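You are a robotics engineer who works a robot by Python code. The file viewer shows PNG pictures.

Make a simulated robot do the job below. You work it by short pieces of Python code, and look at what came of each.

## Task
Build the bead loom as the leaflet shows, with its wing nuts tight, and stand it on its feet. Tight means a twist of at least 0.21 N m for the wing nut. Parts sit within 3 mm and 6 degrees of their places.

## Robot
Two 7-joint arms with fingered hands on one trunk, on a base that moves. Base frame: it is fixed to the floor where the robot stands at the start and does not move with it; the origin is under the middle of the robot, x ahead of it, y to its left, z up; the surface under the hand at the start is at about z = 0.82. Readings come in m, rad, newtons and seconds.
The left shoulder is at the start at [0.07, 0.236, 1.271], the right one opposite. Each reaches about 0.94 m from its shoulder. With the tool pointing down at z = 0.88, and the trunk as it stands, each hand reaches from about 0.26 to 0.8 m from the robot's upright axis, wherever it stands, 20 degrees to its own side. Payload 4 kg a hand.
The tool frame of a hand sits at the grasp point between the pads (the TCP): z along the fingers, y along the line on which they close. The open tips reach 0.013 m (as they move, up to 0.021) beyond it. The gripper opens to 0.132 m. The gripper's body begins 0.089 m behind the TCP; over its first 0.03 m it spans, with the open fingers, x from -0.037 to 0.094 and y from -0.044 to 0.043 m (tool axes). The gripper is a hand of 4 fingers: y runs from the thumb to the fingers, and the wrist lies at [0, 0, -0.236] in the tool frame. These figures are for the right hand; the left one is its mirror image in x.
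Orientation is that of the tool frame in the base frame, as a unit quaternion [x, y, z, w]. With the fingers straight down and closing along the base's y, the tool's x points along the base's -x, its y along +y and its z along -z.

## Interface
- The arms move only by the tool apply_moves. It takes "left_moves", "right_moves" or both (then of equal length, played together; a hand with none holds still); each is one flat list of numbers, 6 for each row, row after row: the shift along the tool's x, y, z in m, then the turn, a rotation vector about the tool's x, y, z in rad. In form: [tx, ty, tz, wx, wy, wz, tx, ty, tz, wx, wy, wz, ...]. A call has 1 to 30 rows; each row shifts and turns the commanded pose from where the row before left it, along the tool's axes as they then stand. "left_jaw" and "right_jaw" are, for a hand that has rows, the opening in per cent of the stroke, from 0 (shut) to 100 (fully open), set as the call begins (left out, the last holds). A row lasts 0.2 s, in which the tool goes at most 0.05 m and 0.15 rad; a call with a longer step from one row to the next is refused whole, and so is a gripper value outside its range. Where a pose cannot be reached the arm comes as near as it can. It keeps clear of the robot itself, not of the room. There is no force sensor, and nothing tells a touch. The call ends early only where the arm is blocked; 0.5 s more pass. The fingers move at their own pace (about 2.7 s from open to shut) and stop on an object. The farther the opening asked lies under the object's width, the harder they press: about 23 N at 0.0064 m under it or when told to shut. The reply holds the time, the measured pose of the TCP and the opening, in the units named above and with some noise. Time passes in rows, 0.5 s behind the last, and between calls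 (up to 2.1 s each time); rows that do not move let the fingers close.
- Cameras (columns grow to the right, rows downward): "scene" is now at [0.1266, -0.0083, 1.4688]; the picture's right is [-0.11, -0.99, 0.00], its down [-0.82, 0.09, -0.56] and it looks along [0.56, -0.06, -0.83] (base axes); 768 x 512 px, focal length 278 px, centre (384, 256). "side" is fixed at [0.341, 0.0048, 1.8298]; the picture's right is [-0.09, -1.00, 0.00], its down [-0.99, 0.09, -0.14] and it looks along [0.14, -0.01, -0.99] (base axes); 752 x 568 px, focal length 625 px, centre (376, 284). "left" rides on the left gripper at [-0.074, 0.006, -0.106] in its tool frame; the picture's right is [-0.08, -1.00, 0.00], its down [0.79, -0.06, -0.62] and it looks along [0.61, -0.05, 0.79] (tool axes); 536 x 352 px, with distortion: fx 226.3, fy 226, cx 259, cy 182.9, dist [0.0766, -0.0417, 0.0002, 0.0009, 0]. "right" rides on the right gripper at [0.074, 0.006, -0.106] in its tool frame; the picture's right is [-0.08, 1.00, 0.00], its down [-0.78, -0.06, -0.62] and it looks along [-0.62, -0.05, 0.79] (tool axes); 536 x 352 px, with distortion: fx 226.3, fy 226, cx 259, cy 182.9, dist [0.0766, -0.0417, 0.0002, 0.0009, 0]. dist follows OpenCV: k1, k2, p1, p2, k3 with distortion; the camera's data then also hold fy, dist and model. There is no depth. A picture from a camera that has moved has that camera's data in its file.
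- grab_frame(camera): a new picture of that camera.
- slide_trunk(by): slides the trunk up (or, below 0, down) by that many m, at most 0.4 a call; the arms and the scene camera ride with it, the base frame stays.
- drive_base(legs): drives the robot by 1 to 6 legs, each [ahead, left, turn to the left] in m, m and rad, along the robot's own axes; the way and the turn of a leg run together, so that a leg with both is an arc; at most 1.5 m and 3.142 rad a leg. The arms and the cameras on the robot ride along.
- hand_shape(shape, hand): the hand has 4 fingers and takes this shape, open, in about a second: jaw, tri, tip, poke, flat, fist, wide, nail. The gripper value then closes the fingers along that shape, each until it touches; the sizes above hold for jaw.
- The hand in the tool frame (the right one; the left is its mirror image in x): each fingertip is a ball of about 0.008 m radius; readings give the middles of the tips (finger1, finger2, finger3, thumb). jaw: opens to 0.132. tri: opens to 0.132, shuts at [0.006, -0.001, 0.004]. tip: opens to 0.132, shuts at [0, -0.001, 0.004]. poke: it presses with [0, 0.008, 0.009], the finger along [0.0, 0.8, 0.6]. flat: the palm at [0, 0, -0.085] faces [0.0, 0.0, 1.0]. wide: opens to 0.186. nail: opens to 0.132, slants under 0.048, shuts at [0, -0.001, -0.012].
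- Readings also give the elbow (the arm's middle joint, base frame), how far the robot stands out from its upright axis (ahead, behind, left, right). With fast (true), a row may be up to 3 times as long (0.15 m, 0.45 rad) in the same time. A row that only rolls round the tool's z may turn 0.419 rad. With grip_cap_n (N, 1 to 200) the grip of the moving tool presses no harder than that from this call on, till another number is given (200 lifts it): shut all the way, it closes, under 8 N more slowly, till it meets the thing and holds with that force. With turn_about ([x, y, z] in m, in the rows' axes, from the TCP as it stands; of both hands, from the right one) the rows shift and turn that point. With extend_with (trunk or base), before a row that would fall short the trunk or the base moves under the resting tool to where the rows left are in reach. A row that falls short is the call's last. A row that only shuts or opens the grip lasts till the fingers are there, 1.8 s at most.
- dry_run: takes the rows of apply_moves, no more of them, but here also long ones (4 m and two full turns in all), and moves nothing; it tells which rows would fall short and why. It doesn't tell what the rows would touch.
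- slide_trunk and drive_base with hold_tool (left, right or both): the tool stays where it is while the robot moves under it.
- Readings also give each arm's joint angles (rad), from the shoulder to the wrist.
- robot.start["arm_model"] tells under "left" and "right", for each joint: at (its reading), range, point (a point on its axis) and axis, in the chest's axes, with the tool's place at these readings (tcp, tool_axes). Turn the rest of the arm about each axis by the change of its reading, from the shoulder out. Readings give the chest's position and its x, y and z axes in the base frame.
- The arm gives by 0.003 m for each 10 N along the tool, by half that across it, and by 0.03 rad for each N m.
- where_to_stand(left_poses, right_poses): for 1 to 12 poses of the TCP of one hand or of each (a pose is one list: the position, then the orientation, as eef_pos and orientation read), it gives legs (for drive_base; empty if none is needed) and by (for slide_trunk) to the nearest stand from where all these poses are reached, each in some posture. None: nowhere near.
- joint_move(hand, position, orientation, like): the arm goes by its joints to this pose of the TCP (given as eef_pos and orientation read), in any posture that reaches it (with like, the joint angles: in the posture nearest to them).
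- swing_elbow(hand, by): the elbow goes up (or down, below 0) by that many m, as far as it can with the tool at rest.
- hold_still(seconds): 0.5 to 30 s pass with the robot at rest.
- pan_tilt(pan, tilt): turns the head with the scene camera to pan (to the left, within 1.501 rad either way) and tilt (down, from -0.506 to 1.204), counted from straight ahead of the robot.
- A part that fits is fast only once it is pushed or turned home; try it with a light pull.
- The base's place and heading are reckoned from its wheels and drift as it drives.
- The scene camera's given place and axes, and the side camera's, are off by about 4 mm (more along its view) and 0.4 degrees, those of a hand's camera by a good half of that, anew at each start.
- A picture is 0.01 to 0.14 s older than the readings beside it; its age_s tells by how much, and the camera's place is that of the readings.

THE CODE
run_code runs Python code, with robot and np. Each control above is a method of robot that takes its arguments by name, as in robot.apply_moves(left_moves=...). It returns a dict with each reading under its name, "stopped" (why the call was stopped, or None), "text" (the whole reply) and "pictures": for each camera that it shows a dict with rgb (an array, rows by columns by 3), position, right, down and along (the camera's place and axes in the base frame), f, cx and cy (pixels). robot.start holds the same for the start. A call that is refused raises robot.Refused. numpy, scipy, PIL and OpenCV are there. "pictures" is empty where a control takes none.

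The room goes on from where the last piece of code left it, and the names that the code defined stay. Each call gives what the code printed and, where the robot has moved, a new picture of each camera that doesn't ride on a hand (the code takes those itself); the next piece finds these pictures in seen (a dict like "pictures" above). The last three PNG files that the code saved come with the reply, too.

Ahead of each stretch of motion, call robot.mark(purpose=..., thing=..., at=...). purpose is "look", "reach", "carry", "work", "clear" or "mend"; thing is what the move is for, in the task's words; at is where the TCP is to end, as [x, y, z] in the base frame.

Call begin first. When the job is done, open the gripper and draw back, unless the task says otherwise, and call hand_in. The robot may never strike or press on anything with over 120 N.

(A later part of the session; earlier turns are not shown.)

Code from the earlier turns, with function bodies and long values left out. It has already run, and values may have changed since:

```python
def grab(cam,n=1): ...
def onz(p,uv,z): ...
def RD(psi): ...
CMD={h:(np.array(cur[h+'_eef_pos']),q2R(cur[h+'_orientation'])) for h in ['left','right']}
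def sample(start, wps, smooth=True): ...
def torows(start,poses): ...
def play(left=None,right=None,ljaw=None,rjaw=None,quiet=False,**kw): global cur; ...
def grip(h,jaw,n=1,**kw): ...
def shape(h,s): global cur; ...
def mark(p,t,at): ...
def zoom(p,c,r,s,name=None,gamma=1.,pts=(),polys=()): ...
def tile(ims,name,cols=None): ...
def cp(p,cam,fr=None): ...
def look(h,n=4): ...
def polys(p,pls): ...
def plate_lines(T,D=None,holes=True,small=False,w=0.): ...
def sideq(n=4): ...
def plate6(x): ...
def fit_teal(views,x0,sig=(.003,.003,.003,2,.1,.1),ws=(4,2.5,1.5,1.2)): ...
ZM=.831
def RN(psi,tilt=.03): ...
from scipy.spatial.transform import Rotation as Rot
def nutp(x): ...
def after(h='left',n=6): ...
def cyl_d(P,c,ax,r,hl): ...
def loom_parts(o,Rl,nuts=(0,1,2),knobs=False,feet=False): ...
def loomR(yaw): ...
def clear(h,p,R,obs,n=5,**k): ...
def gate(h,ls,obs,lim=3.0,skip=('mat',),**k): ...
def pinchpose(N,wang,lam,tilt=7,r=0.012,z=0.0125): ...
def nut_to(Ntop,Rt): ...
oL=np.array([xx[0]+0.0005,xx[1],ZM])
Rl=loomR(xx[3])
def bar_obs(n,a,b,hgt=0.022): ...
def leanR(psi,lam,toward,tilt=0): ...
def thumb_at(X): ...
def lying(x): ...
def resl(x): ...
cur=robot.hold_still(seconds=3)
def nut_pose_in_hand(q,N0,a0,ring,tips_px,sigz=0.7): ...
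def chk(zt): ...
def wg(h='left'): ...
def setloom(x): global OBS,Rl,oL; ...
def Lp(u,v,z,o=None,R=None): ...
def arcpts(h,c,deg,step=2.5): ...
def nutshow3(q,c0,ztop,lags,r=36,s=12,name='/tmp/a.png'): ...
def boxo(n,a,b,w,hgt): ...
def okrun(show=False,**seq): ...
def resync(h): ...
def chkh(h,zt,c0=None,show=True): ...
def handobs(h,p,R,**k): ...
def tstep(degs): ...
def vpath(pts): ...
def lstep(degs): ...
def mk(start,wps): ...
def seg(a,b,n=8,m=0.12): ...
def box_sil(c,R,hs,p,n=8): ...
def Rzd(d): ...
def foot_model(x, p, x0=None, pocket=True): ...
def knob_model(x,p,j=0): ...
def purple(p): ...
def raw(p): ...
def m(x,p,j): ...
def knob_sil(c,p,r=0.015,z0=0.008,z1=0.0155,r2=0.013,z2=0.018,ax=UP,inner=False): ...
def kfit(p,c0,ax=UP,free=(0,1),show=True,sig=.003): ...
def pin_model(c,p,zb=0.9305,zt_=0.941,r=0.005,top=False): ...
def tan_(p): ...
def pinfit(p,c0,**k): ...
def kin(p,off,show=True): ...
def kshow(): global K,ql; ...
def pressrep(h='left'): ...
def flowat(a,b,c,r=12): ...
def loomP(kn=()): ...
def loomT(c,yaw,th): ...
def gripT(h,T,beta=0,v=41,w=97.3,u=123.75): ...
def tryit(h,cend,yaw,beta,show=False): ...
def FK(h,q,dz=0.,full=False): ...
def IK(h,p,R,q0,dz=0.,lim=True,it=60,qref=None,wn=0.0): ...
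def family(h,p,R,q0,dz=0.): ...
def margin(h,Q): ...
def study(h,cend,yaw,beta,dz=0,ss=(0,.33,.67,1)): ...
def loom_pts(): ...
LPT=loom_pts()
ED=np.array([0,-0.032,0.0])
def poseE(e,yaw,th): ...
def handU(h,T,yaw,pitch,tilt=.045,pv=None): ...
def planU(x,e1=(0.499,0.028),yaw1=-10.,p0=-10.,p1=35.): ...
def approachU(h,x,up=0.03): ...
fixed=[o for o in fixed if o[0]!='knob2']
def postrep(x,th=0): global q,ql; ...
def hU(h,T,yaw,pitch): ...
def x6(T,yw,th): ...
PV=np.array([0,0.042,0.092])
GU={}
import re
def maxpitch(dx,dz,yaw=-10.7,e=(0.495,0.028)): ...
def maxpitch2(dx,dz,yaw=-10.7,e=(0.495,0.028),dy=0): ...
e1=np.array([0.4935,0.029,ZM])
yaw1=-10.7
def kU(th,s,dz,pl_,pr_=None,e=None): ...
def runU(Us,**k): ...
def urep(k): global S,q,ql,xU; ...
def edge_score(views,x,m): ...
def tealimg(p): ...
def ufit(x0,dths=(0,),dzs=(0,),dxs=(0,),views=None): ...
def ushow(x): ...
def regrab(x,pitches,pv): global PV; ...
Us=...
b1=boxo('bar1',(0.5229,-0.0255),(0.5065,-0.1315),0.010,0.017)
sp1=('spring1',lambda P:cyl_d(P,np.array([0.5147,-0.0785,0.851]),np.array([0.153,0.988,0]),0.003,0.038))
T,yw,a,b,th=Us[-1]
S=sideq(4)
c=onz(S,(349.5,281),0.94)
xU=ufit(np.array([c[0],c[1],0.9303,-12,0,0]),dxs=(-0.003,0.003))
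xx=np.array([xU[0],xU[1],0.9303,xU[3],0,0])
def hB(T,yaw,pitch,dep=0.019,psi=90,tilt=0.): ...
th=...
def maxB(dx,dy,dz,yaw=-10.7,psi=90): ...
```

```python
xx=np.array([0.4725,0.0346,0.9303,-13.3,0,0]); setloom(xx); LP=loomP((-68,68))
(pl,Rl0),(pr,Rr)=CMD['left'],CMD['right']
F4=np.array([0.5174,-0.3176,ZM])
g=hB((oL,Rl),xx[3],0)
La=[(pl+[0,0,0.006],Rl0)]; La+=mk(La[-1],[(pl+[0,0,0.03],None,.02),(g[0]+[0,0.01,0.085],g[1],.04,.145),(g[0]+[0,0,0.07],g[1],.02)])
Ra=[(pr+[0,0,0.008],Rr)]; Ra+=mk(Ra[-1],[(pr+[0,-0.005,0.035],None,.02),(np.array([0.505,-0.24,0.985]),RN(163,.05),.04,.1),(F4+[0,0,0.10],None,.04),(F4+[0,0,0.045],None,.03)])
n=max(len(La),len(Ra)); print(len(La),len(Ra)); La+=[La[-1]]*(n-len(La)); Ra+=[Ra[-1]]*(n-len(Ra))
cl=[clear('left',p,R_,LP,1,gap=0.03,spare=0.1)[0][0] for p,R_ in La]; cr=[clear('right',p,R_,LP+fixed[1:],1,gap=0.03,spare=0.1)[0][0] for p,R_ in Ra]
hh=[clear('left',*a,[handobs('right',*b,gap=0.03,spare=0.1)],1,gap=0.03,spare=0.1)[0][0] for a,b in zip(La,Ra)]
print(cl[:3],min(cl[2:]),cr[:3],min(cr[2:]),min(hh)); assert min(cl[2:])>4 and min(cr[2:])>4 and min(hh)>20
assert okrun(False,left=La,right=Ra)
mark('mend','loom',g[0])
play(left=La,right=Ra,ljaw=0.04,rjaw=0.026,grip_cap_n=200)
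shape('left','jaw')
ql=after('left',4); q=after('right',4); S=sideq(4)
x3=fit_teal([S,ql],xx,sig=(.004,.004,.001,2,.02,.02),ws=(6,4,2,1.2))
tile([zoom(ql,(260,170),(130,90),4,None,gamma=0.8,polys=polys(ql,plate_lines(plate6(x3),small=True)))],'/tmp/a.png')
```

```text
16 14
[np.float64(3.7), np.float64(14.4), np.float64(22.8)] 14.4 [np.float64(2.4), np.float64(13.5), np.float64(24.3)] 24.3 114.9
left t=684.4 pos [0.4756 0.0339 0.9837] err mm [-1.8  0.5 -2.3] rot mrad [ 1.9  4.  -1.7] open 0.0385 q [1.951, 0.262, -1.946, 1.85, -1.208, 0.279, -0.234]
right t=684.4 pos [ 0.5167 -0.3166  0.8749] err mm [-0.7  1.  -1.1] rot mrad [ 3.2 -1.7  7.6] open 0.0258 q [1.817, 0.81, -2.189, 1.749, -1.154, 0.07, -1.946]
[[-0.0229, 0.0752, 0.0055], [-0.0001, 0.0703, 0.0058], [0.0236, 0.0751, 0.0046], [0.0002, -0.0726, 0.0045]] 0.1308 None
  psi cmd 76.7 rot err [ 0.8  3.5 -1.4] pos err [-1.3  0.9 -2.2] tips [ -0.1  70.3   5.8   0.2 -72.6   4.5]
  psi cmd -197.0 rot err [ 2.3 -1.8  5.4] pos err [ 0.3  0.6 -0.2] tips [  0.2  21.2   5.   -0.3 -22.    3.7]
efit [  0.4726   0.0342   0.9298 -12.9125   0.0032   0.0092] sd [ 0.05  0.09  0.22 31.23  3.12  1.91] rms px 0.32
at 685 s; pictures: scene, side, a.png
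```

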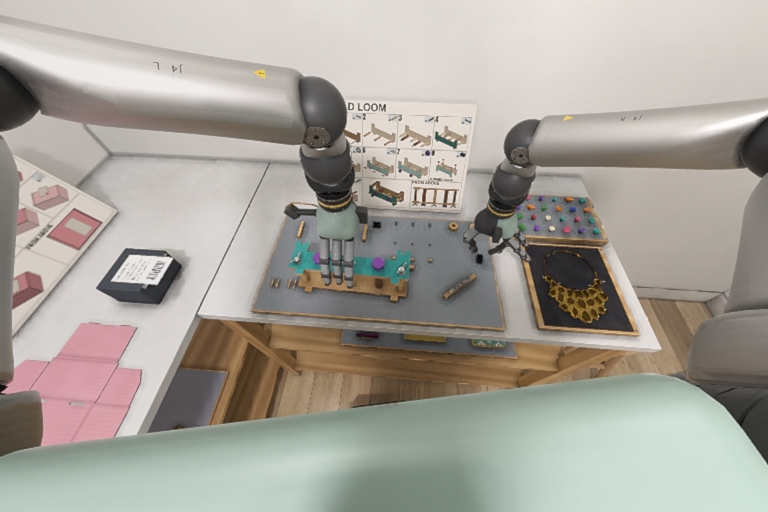

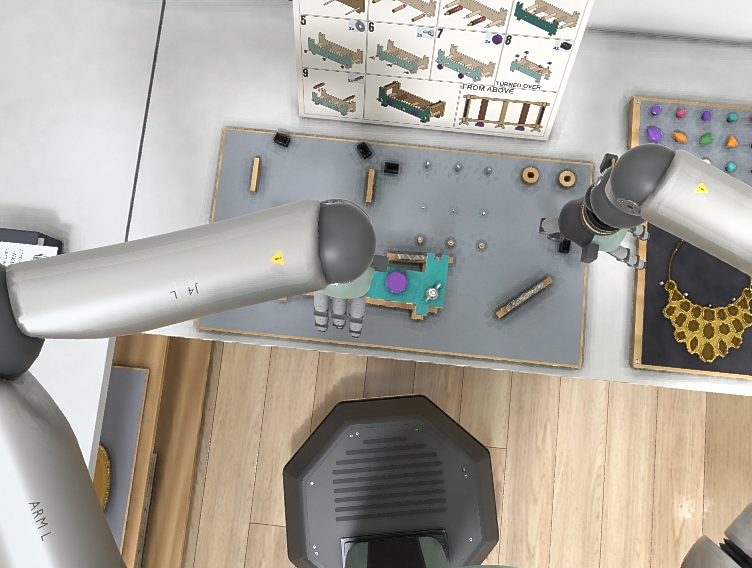

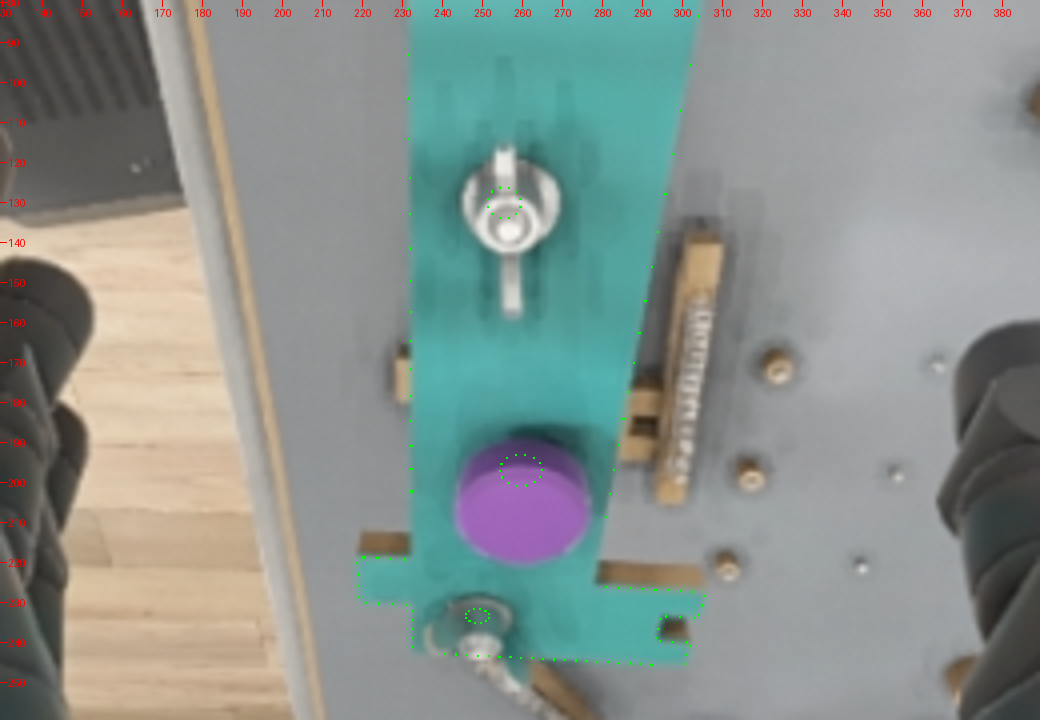

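```python
xx=np.array([0.4726,0.0342,0.9302,-12.9,0,0]); setloom(xx); LP=loomP((-68,68))
g=hB((oL,Rl),xx[3],0,dep=0.016); R=g[1]@Rot.from_rotvec([-0.025,0,0]).as_matrix()
gp=Lp(0,6,0.9302-0.016)-R@np.array([0,-0.0012,0.0045])-np.array([-0.0011,0.0009,-0.0017])
L=sample(CMD['left'],[(gp+[0,0,0.045],R,.008),(gp+[0,0,0.012],None,.012),(gp,None,.006)],False)
print(len(L),[clear('left',p,R_,LP,1,gap=0.060,shape_='jaw')[0][:2] for p,R_ in L[-3:]])
assert okrun(False,left=L)
play(left=L,ljaw=0.060,quiet=True)
def brep(x0,dths=(0,),dxs=(0,),dzs=(0,),box=((260,175),(130,90))):
    global ql,S,xU
    ql=after('left',3); S=sideq(3); sc=cp(grab('scene',3),'scene')
    xU=ufit(x0,dths=dths,dxs=dxs,dzs=dzs,views=(S,ql,sc)); o,R_=plate6(xU)
    print('x',xU.round(4),'tilt',np.degrees(xU[4:6]).round(1),'edge',(o+R_@[0,-0.032,-0.0995]).round(4),'open',cur['left_opening'])
    tp=ql['tool'][0]+ql['tips']@ql['tool'][1].T; print('tips (u,v,depth)',((tp-o)@R_*1e3).round(1).tolist())
    zoom(ql,box[0],box[1],4,'/tmp/a.png',gamma=0.8,polys=polys(ql,plate_lines(plate6(xU),small=True)))
brep(xx)
```

```text
8 [(np.float64(6.5), 'teal'), (np.float64(6.5), 'teal'), (np.float64(7.1), 'teal')]
  psi cmd 77.1 rot err [-0.1  2.6 -2.8] pos err [-0.7  0.8 -2.1] tips [ -0.7  35.6   5.4   0.3 -40.1   3.4]
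[325]
x [  0.4729   0.0342   0.93   -12.8963   0.0081   0.0081] tilt [0.5 0.5] edge [0.4426 0.0419 0.8303] open 0.0585
tips (u,v,depth) [[-22.5, -31.0, -15.4], [-0.6, -30.8, -15.9], [22.3, -32.0, -16.2], [0.6, 44.9, -16.5]]
at 687 s; pictures: scene, side, a.png
```

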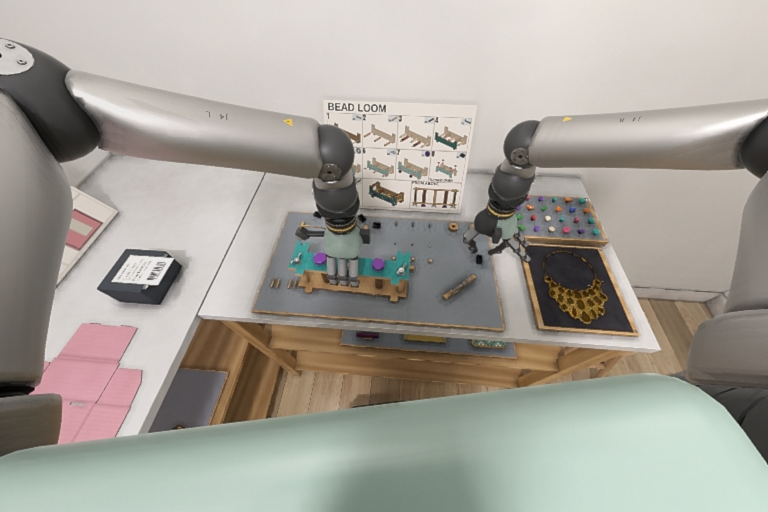

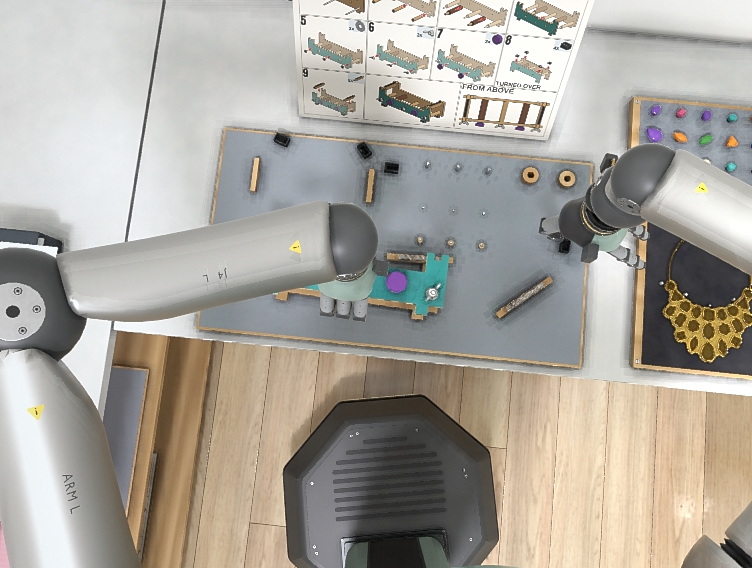

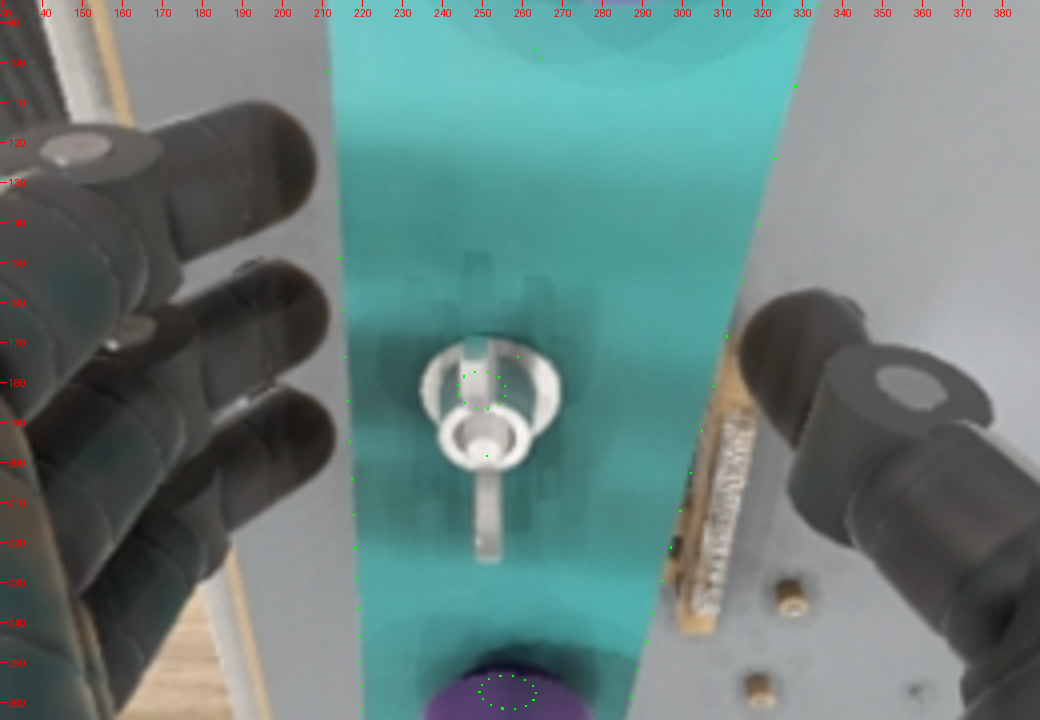

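```python
import inspect
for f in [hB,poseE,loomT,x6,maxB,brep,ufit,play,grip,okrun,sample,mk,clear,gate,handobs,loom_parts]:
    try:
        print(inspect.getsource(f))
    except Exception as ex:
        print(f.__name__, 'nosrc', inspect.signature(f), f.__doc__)
print(cur('left'),cur('right'))
print(xx)
```

```text
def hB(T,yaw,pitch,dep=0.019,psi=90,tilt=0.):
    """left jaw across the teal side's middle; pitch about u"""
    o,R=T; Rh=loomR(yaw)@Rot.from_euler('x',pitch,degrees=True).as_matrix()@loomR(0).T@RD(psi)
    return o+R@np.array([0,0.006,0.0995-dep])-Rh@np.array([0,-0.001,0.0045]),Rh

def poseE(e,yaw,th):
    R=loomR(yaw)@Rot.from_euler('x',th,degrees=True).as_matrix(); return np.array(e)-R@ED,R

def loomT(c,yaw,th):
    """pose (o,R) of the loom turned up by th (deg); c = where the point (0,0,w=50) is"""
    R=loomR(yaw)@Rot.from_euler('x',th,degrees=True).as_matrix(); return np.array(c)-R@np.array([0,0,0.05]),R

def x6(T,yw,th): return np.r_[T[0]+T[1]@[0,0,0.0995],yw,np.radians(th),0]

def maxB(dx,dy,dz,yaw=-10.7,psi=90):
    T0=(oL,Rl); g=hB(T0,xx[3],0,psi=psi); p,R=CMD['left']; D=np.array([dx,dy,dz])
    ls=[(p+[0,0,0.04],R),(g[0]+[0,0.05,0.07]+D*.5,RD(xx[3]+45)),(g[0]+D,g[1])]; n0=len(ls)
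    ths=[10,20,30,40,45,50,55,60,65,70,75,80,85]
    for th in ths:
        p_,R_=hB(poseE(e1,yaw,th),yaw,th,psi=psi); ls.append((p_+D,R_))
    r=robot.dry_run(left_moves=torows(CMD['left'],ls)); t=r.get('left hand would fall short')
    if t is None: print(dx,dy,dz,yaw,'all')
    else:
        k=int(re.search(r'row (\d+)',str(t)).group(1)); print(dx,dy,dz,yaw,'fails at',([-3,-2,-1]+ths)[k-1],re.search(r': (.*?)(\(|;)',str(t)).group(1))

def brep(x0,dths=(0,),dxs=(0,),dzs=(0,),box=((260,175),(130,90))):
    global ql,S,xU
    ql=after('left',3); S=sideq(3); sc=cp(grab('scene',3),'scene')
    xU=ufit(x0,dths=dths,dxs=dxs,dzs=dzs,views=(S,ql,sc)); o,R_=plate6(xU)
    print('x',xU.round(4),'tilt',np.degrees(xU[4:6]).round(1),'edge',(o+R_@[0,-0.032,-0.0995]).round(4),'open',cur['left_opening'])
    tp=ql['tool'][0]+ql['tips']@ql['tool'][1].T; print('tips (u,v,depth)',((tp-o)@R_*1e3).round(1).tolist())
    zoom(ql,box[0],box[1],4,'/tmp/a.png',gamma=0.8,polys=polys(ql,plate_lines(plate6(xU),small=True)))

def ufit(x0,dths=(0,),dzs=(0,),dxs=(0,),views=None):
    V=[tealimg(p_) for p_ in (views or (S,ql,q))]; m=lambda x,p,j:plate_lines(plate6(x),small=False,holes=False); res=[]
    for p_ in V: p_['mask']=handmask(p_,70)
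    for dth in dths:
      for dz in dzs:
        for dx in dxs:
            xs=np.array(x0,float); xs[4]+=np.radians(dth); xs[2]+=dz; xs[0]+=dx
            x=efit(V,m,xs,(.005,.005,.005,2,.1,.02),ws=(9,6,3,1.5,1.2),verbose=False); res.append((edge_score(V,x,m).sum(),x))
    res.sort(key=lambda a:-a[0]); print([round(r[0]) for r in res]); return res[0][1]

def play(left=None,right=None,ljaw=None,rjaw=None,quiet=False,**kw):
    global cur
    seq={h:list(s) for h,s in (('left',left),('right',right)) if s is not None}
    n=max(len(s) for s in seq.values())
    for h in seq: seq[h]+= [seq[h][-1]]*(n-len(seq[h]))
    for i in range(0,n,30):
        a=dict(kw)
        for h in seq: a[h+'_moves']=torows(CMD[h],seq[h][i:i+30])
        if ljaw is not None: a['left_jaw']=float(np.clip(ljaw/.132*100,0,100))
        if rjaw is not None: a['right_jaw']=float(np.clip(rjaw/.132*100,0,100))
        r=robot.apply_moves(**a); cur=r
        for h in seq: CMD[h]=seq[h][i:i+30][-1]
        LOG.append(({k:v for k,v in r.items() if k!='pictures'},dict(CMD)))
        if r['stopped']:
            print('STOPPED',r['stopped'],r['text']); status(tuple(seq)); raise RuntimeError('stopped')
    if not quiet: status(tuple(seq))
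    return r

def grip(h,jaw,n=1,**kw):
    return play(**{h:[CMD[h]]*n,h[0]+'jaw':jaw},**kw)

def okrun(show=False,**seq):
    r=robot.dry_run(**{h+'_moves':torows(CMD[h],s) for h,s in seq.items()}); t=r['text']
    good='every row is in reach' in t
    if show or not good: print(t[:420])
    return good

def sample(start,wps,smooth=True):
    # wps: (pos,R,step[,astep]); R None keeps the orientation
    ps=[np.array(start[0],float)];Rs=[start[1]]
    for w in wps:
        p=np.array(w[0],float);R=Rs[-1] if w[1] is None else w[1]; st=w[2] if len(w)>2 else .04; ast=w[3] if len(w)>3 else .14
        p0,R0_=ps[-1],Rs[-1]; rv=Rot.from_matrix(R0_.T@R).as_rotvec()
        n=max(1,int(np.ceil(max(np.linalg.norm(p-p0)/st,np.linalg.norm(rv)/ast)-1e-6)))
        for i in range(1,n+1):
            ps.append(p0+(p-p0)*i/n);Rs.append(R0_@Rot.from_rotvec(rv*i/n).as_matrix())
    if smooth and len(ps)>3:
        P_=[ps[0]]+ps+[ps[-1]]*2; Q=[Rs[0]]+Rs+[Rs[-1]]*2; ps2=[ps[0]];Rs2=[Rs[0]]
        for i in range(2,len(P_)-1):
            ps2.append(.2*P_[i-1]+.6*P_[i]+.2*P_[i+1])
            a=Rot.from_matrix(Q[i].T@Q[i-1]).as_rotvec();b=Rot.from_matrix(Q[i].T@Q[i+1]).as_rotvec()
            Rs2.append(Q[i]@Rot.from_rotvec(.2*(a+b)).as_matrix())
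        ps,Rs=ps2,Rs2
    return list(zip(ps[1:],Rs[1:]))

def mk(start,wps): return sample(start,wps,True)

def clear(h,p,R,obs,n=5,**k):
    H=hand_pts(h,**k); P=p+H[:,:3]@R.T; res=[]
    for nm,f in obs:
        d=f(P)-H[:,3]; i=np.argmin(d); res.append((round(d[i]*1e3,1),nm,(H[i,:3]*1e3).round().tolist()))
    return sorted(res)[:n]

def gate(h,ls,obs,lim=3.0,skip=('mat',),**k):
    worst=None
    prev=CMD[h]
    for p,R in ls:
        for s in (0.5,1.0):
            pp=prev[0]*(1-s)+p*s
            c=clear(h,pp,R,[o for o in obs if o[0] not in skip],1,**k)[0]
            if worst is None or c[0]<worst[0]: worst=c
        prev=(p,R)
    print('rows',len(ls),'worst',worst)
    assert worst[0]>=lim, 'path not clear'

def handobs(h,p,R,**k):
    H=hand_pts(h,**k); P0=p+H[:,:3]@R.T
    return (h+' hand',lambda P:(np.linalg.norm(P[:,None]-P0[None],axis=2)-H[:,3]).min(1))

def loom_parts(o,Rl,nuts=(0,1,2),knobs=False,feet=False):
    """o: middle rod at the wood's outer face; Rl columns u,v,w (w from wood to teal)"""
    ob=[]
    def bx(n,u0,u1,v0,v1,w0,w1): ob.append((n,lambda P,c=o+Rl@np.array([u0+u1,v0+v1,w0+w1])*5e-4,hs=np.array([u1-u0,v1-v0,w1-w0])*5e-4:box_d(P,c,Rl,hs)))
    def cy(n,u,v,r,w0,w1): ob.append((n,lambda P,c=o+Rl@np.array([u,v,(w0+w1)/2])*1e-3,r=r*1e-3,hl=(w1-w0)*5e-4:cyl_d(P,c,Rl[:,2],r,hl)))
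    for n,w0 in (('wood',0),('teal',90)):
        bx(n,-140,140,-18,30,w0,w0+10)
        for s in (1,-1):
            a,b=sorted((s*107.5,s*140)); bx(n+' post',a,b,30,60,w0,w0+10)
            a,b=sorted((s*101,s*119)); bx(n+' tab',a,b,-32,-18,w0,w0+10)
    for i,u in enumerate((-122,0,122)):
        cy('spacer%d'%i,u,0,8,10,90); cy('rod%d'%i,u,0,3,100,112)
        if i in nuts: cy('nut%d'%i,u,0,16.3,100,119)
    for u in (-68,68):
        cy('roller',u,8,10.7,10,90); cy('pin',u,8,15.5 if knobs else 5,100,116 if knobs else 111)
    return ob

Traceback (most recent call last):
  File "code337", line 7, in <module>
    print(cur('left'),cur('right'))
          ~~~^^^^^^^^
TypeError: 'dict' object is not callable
at 687 s; pictures: none, as the robot has not moved
```

```python
print({k:v for k,v in cur.items() if k not in('pictures','text')})
print(CMD)
brep(xx)
from PIL import Image
Image.fromarray(S['rgb'].astype(np.uint8)).save('/tmp/b.png')
sc=cp(grab('scene',3),'scene'); Image.fromarray(sc['rgb'].astype(np.uint8)).resize((1536,1024)).save('/tmp/c.png')
```

```text
{'stopped': None, 't': 687.4, 'left_eef_pos': [0.4772, 0.0323, 0.9187], 'left_orientation': [-0.622, 0.783, 0.011, -0.009], 'left_opening': 0.0585, 'left_shape': 'jaw', 'left_fingertips': [[-0.0226, 0.0359, 0.0048], [-0.0007, 0.0356, 0.0054], [0.0222, 0.0367, 0.006], [0.0003, -0.0401, 0.0034]], 'left_joint angles': [1.833, 0.22, -2.025, 1.778, -1.14, 0.194, -0.26], 'left_elbow': [0.4076, 0.2834, 1.3451], 'right_eef_pos': [0.5171, -0.3162, 0.8751], 'right_orientation': [0.989, -0.144, -0.002, 0.023], 'right_opening': 0.0258, 'right_shape': 'tip', 'right_fingertips': [[0.0228, 0.1016, -0.0124], [0.0002, 0.0212, 0.005], [-0.0235, 0.1037, -0.012], [-0.0003, -0.022, 0.0037]], 'right_joint angles': [1.813, 0.808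, -2.19, 1.745, -1.15, 0.068, -1.948], 'right_elbow': [0.3249, -0.471, 1.3134], "left joints allow a turn about the tool's z of": [2.967, -3.316], 'trunk travel left (down, up)': [-0.75, 0.19], 'robot x, y, heading': [0.0014, 0.0018, 0.002], 'stands out': [0.617, 0.288, 0.349, 0.554], 'chest position': [0.005, -0.0021, 1.2697], 'chest axes': [[1.0, 0.0, -0.004], [0.0, 1.0, 0.0011], [0.004, -0.0011, 1.0]], 'head pan, tilt': [-0.112, 0.97]}
{'left': (array([0.4785, 0.0322, 0.9204]), array([[-0.2233, -0.9745, -0.0244],
       [-0.9748,  0.2232,  0.0056],
       [-0.    ,  0.025 , -0.9997]])), 'right': (array([ 0.5174, -0.3176,  0.876 ]), array([[ 0.9563, -0.292 , -0.0146],
       [-0.2924, -0.9551, -0.0478],
       [ 0.    ,  0.05  , -0.9988]]))}
  psi cmd 77.1 rot err [-0.1  2.6 -2.8] pos err [-0.7  0.8 -2.1] tips [ -0.7  35.6   5.4   0.3 -40.1   3.4]
[326]
x [  0.4729   0.0342   0.93   -12.9021   0.0074   0.0078] tilt [0.4 0.4] edge [0.4426 0.0419 0.8303] open 0.0585
tips (u,v,depth) [[-22.5, -31.0, -15.4], [-0.6, -30.8, -15.9], [22.3, -32.0, -16.2], [0.6, 44.9, -16.5]]
at 687 s; pictures: a.png, b.png, c.png
```

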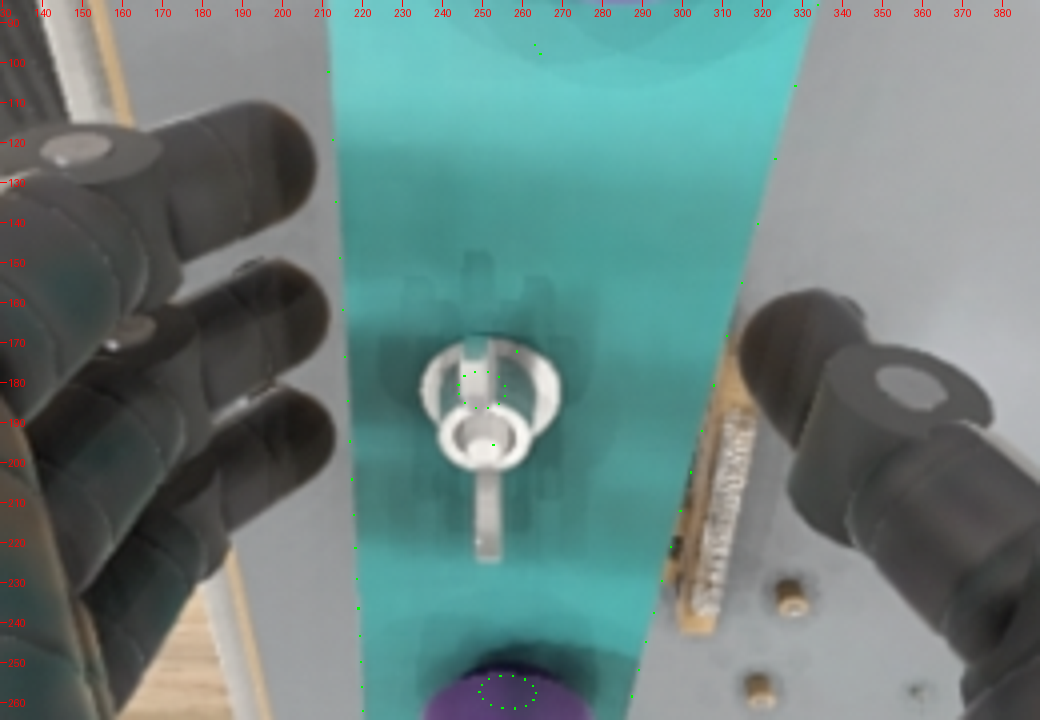

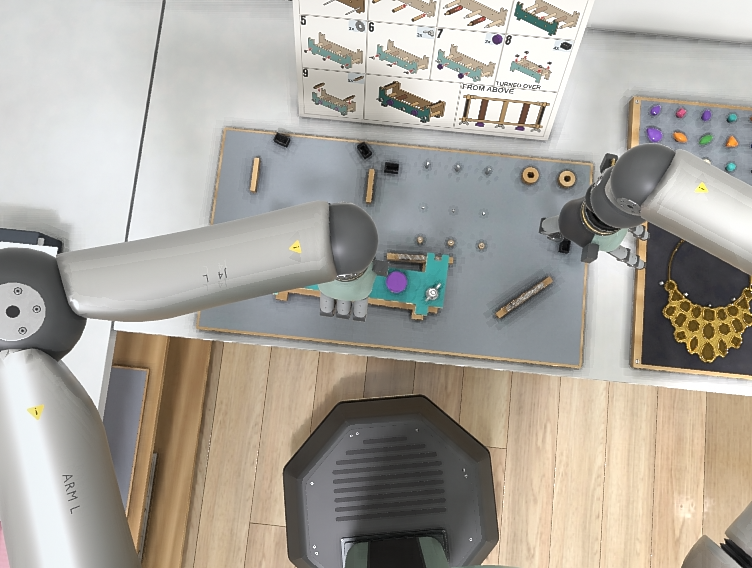

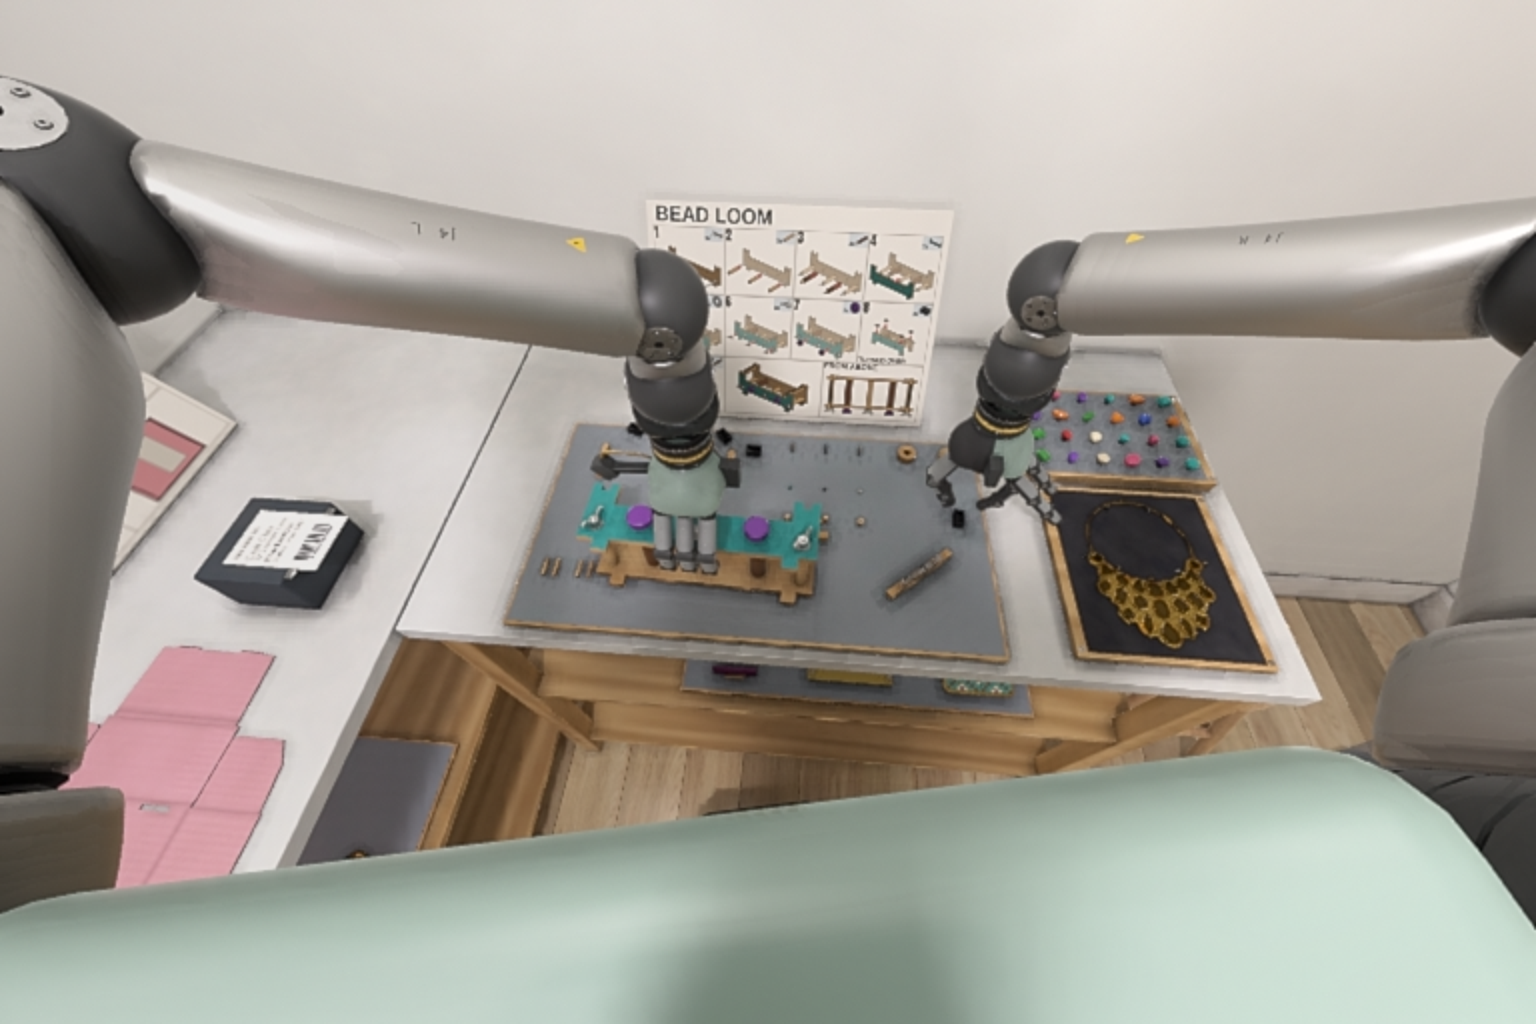

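```python
mark('reach','bead loom (teal side)',CMD['left'][0])
p,R=CMD['left']
vdir=loomR(xx[3])[:,1]
pn=p-vdir*0.0008
play(left=[(pn,R)],ljaw=0.0,grip_cap_n=200)
brep(xU)
print(cur['left_fingertips'])
```

```text
left t=689.5 pos [0.4777 0.0328 0.9195] err mm [-0.   0.4 -0.9] rot mrad [-1.2  2.2 -3. ] open 0.0251 q [1.831, 0.223, -2.025, 1.784, -1.138, 0.19, -0.258]
  psi cmd 77.1 rot err [-2.3  1.9 -2.8] pos err [-0.2  1.1 -1.4] tips [ -0.1  13.5   5.6   0.6 -31.6   4.3]
[295]
x [  0.4782   0.033    0.937  -13.0514  -0.1003   0.0086] tilt [-5.7  0.5] edge [0.4377 0.0433 0.8412] open 0.0251
tips (u,v,depth) [[-22.9, -11.2, -24.9], [-0.2, -12.0, -24.5], [22.6, -12.8, -24.4], [0.5, 32.9, -19.9]]
[[-0.0229, 0.0127, 0.0058], [-0.0001, 0.0135, 0.0056], [0.0227, 0.0143, 0.0057], [0.0006, -0.0316, 0.0043]]
at 690 s; pictures: scene, side, a.png
```

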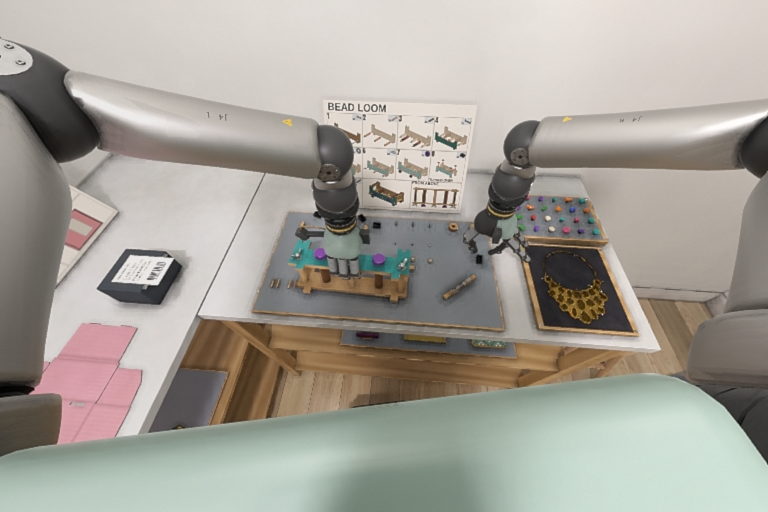

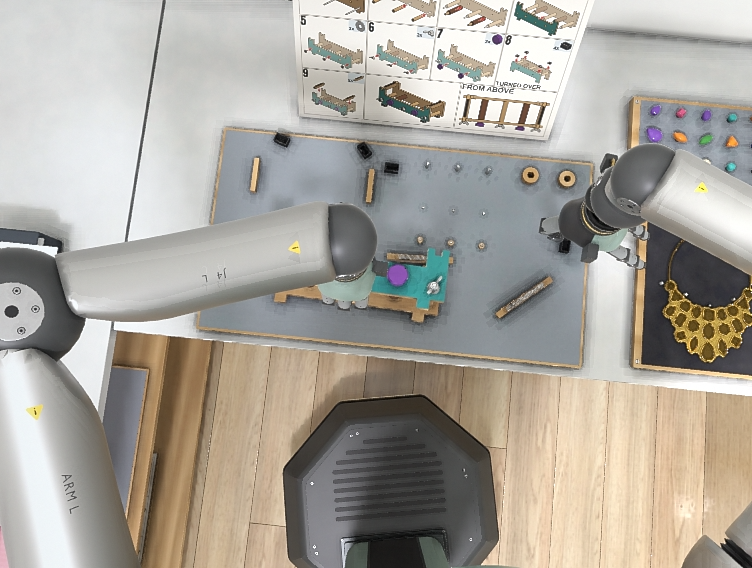

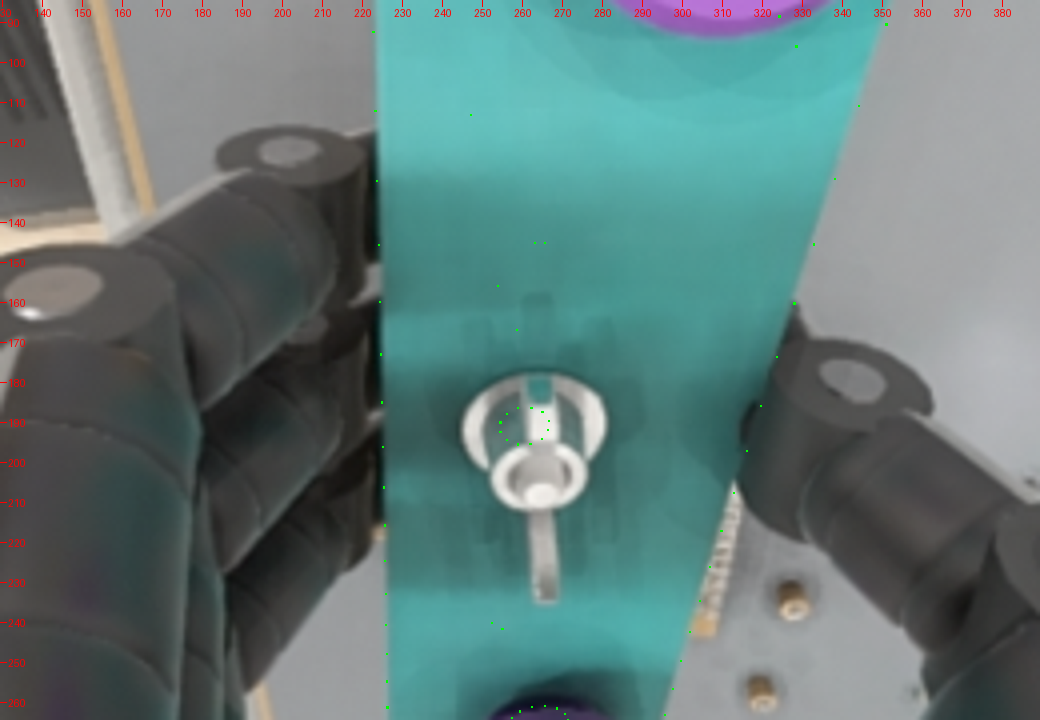

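```python
brep(xU,dths=(-3,0,3),dzs=(-0.004,0,0.004))
Image.fromarray(ql['rgb'].astype(np.uint8)).resize((1608,1056)).save('/tmp/b.png')
zoom(ql,(268,176),(268,176),3,'/tmp/b.png',gamma=0.8,polys=polys(ql,plate_lines(plate6(xU),small=True)))
sc=cp(grab('scene',3),'scene')
zoom(sc,(350,265),(80,50),8,'/tmp/c.png',gamma=0.8,polys=polys(sc,plate_lines(plate6(xU),small=True)))
```

```text
  psi cmd 77.1 rot err [-0.9  3.8 -1.6] pos err [-0.9  0.8 -1.5] tips [ -0.1  13.5   5.6   0.6 -31.6   4.3]
[203, 202, 196, 195, 195, 193, 184, 182, 179]
x [  0.4775   0.0383   0.9416 -13.2676   0.0175   0.0225] tilt [1.  1.3] edge [0.4486 0.0474 0.8416] open 0.0251
tips (u,v,depth) [[-17.1, -13.0, -28.4], [5.7, -13.6, -27.6], [28.5, -14.3, -27.1], [6.2, 31.5, -28.4]]
at 695 s; pictures: a.png, b.png, c.png
```

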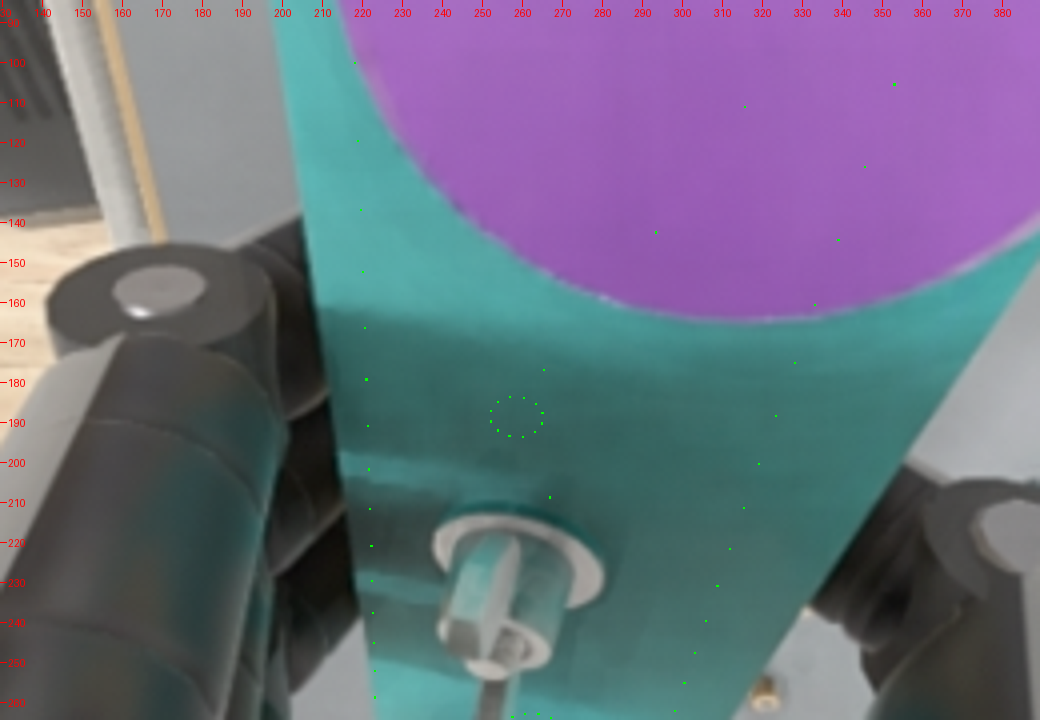

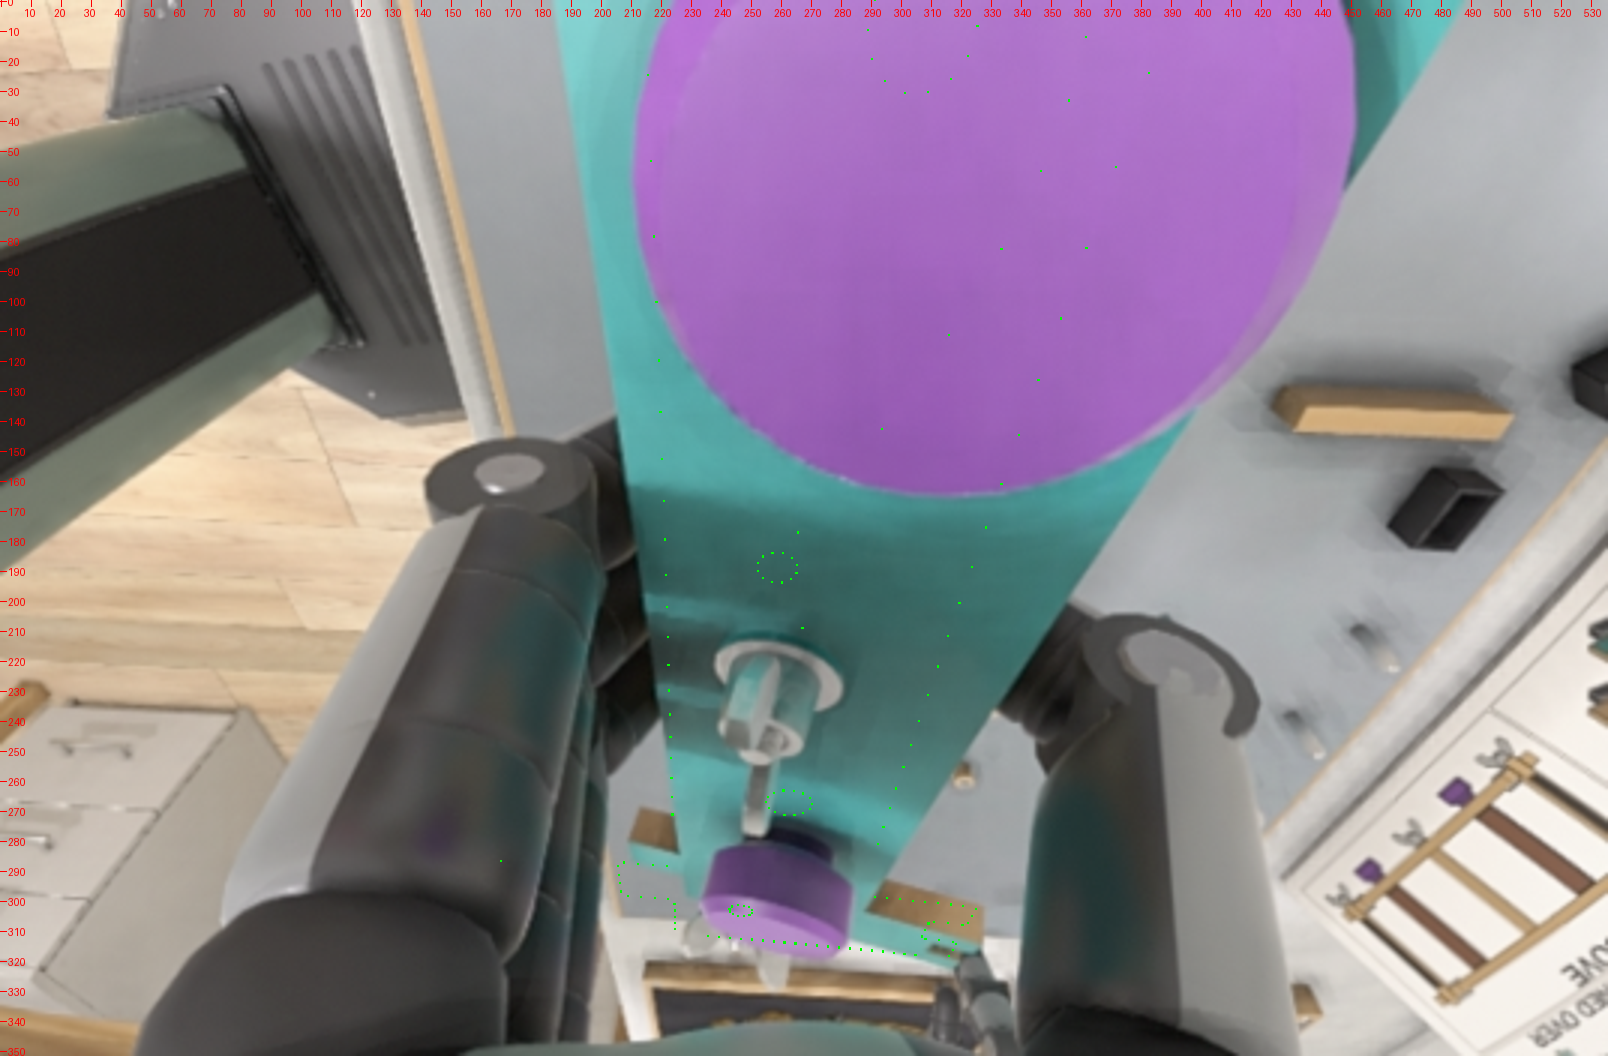

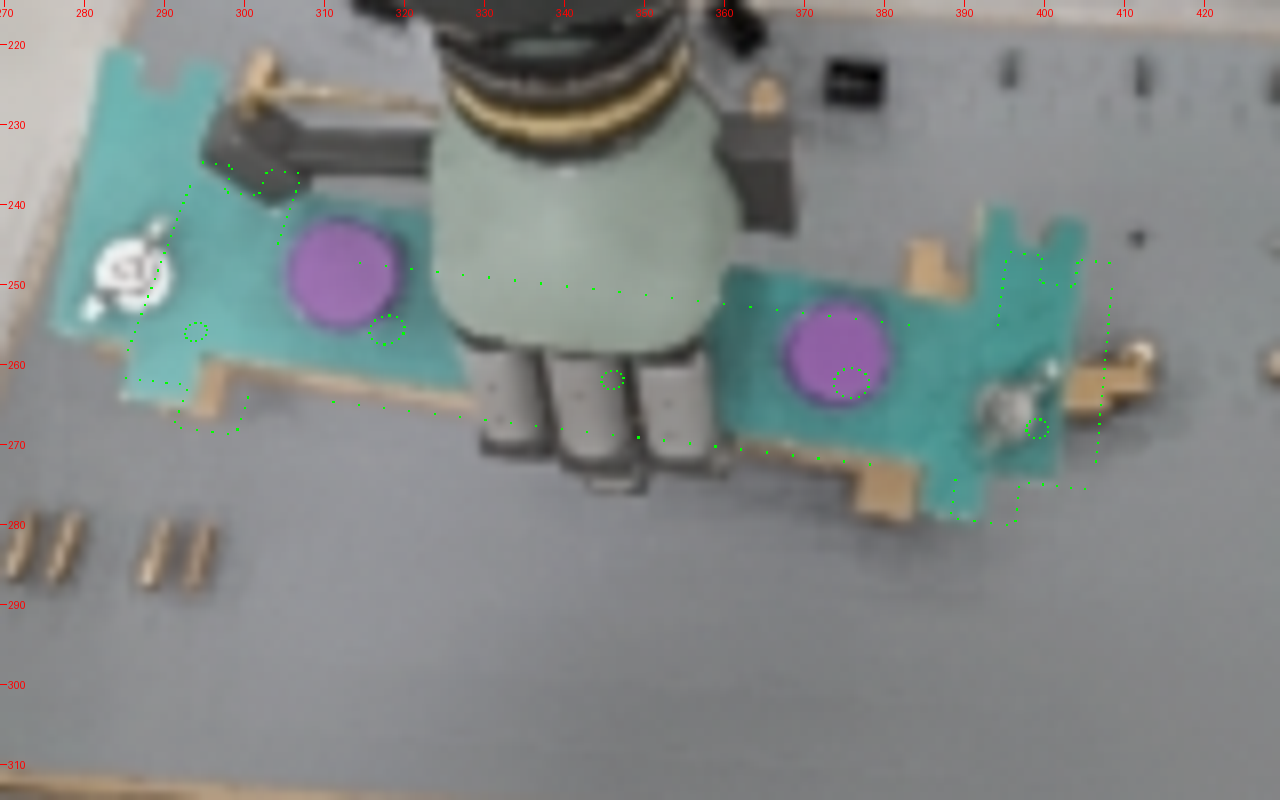

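```python
r=robot.grab_frame(camera='left')
print({k:v for k,v in r.items() if k not in('pictures','text')})
S=sideq(3); Image.fromarray(S['rgb'].astype(np.uint8)).save('/tmp/b.png')
zoom(S,(360,285),(110,70),6,'/tmp/a.png',gamma=0.8)
```

```text
{'stopped': None, 'taken': ''}
at 697 s; pictures: b.png, a.png
```

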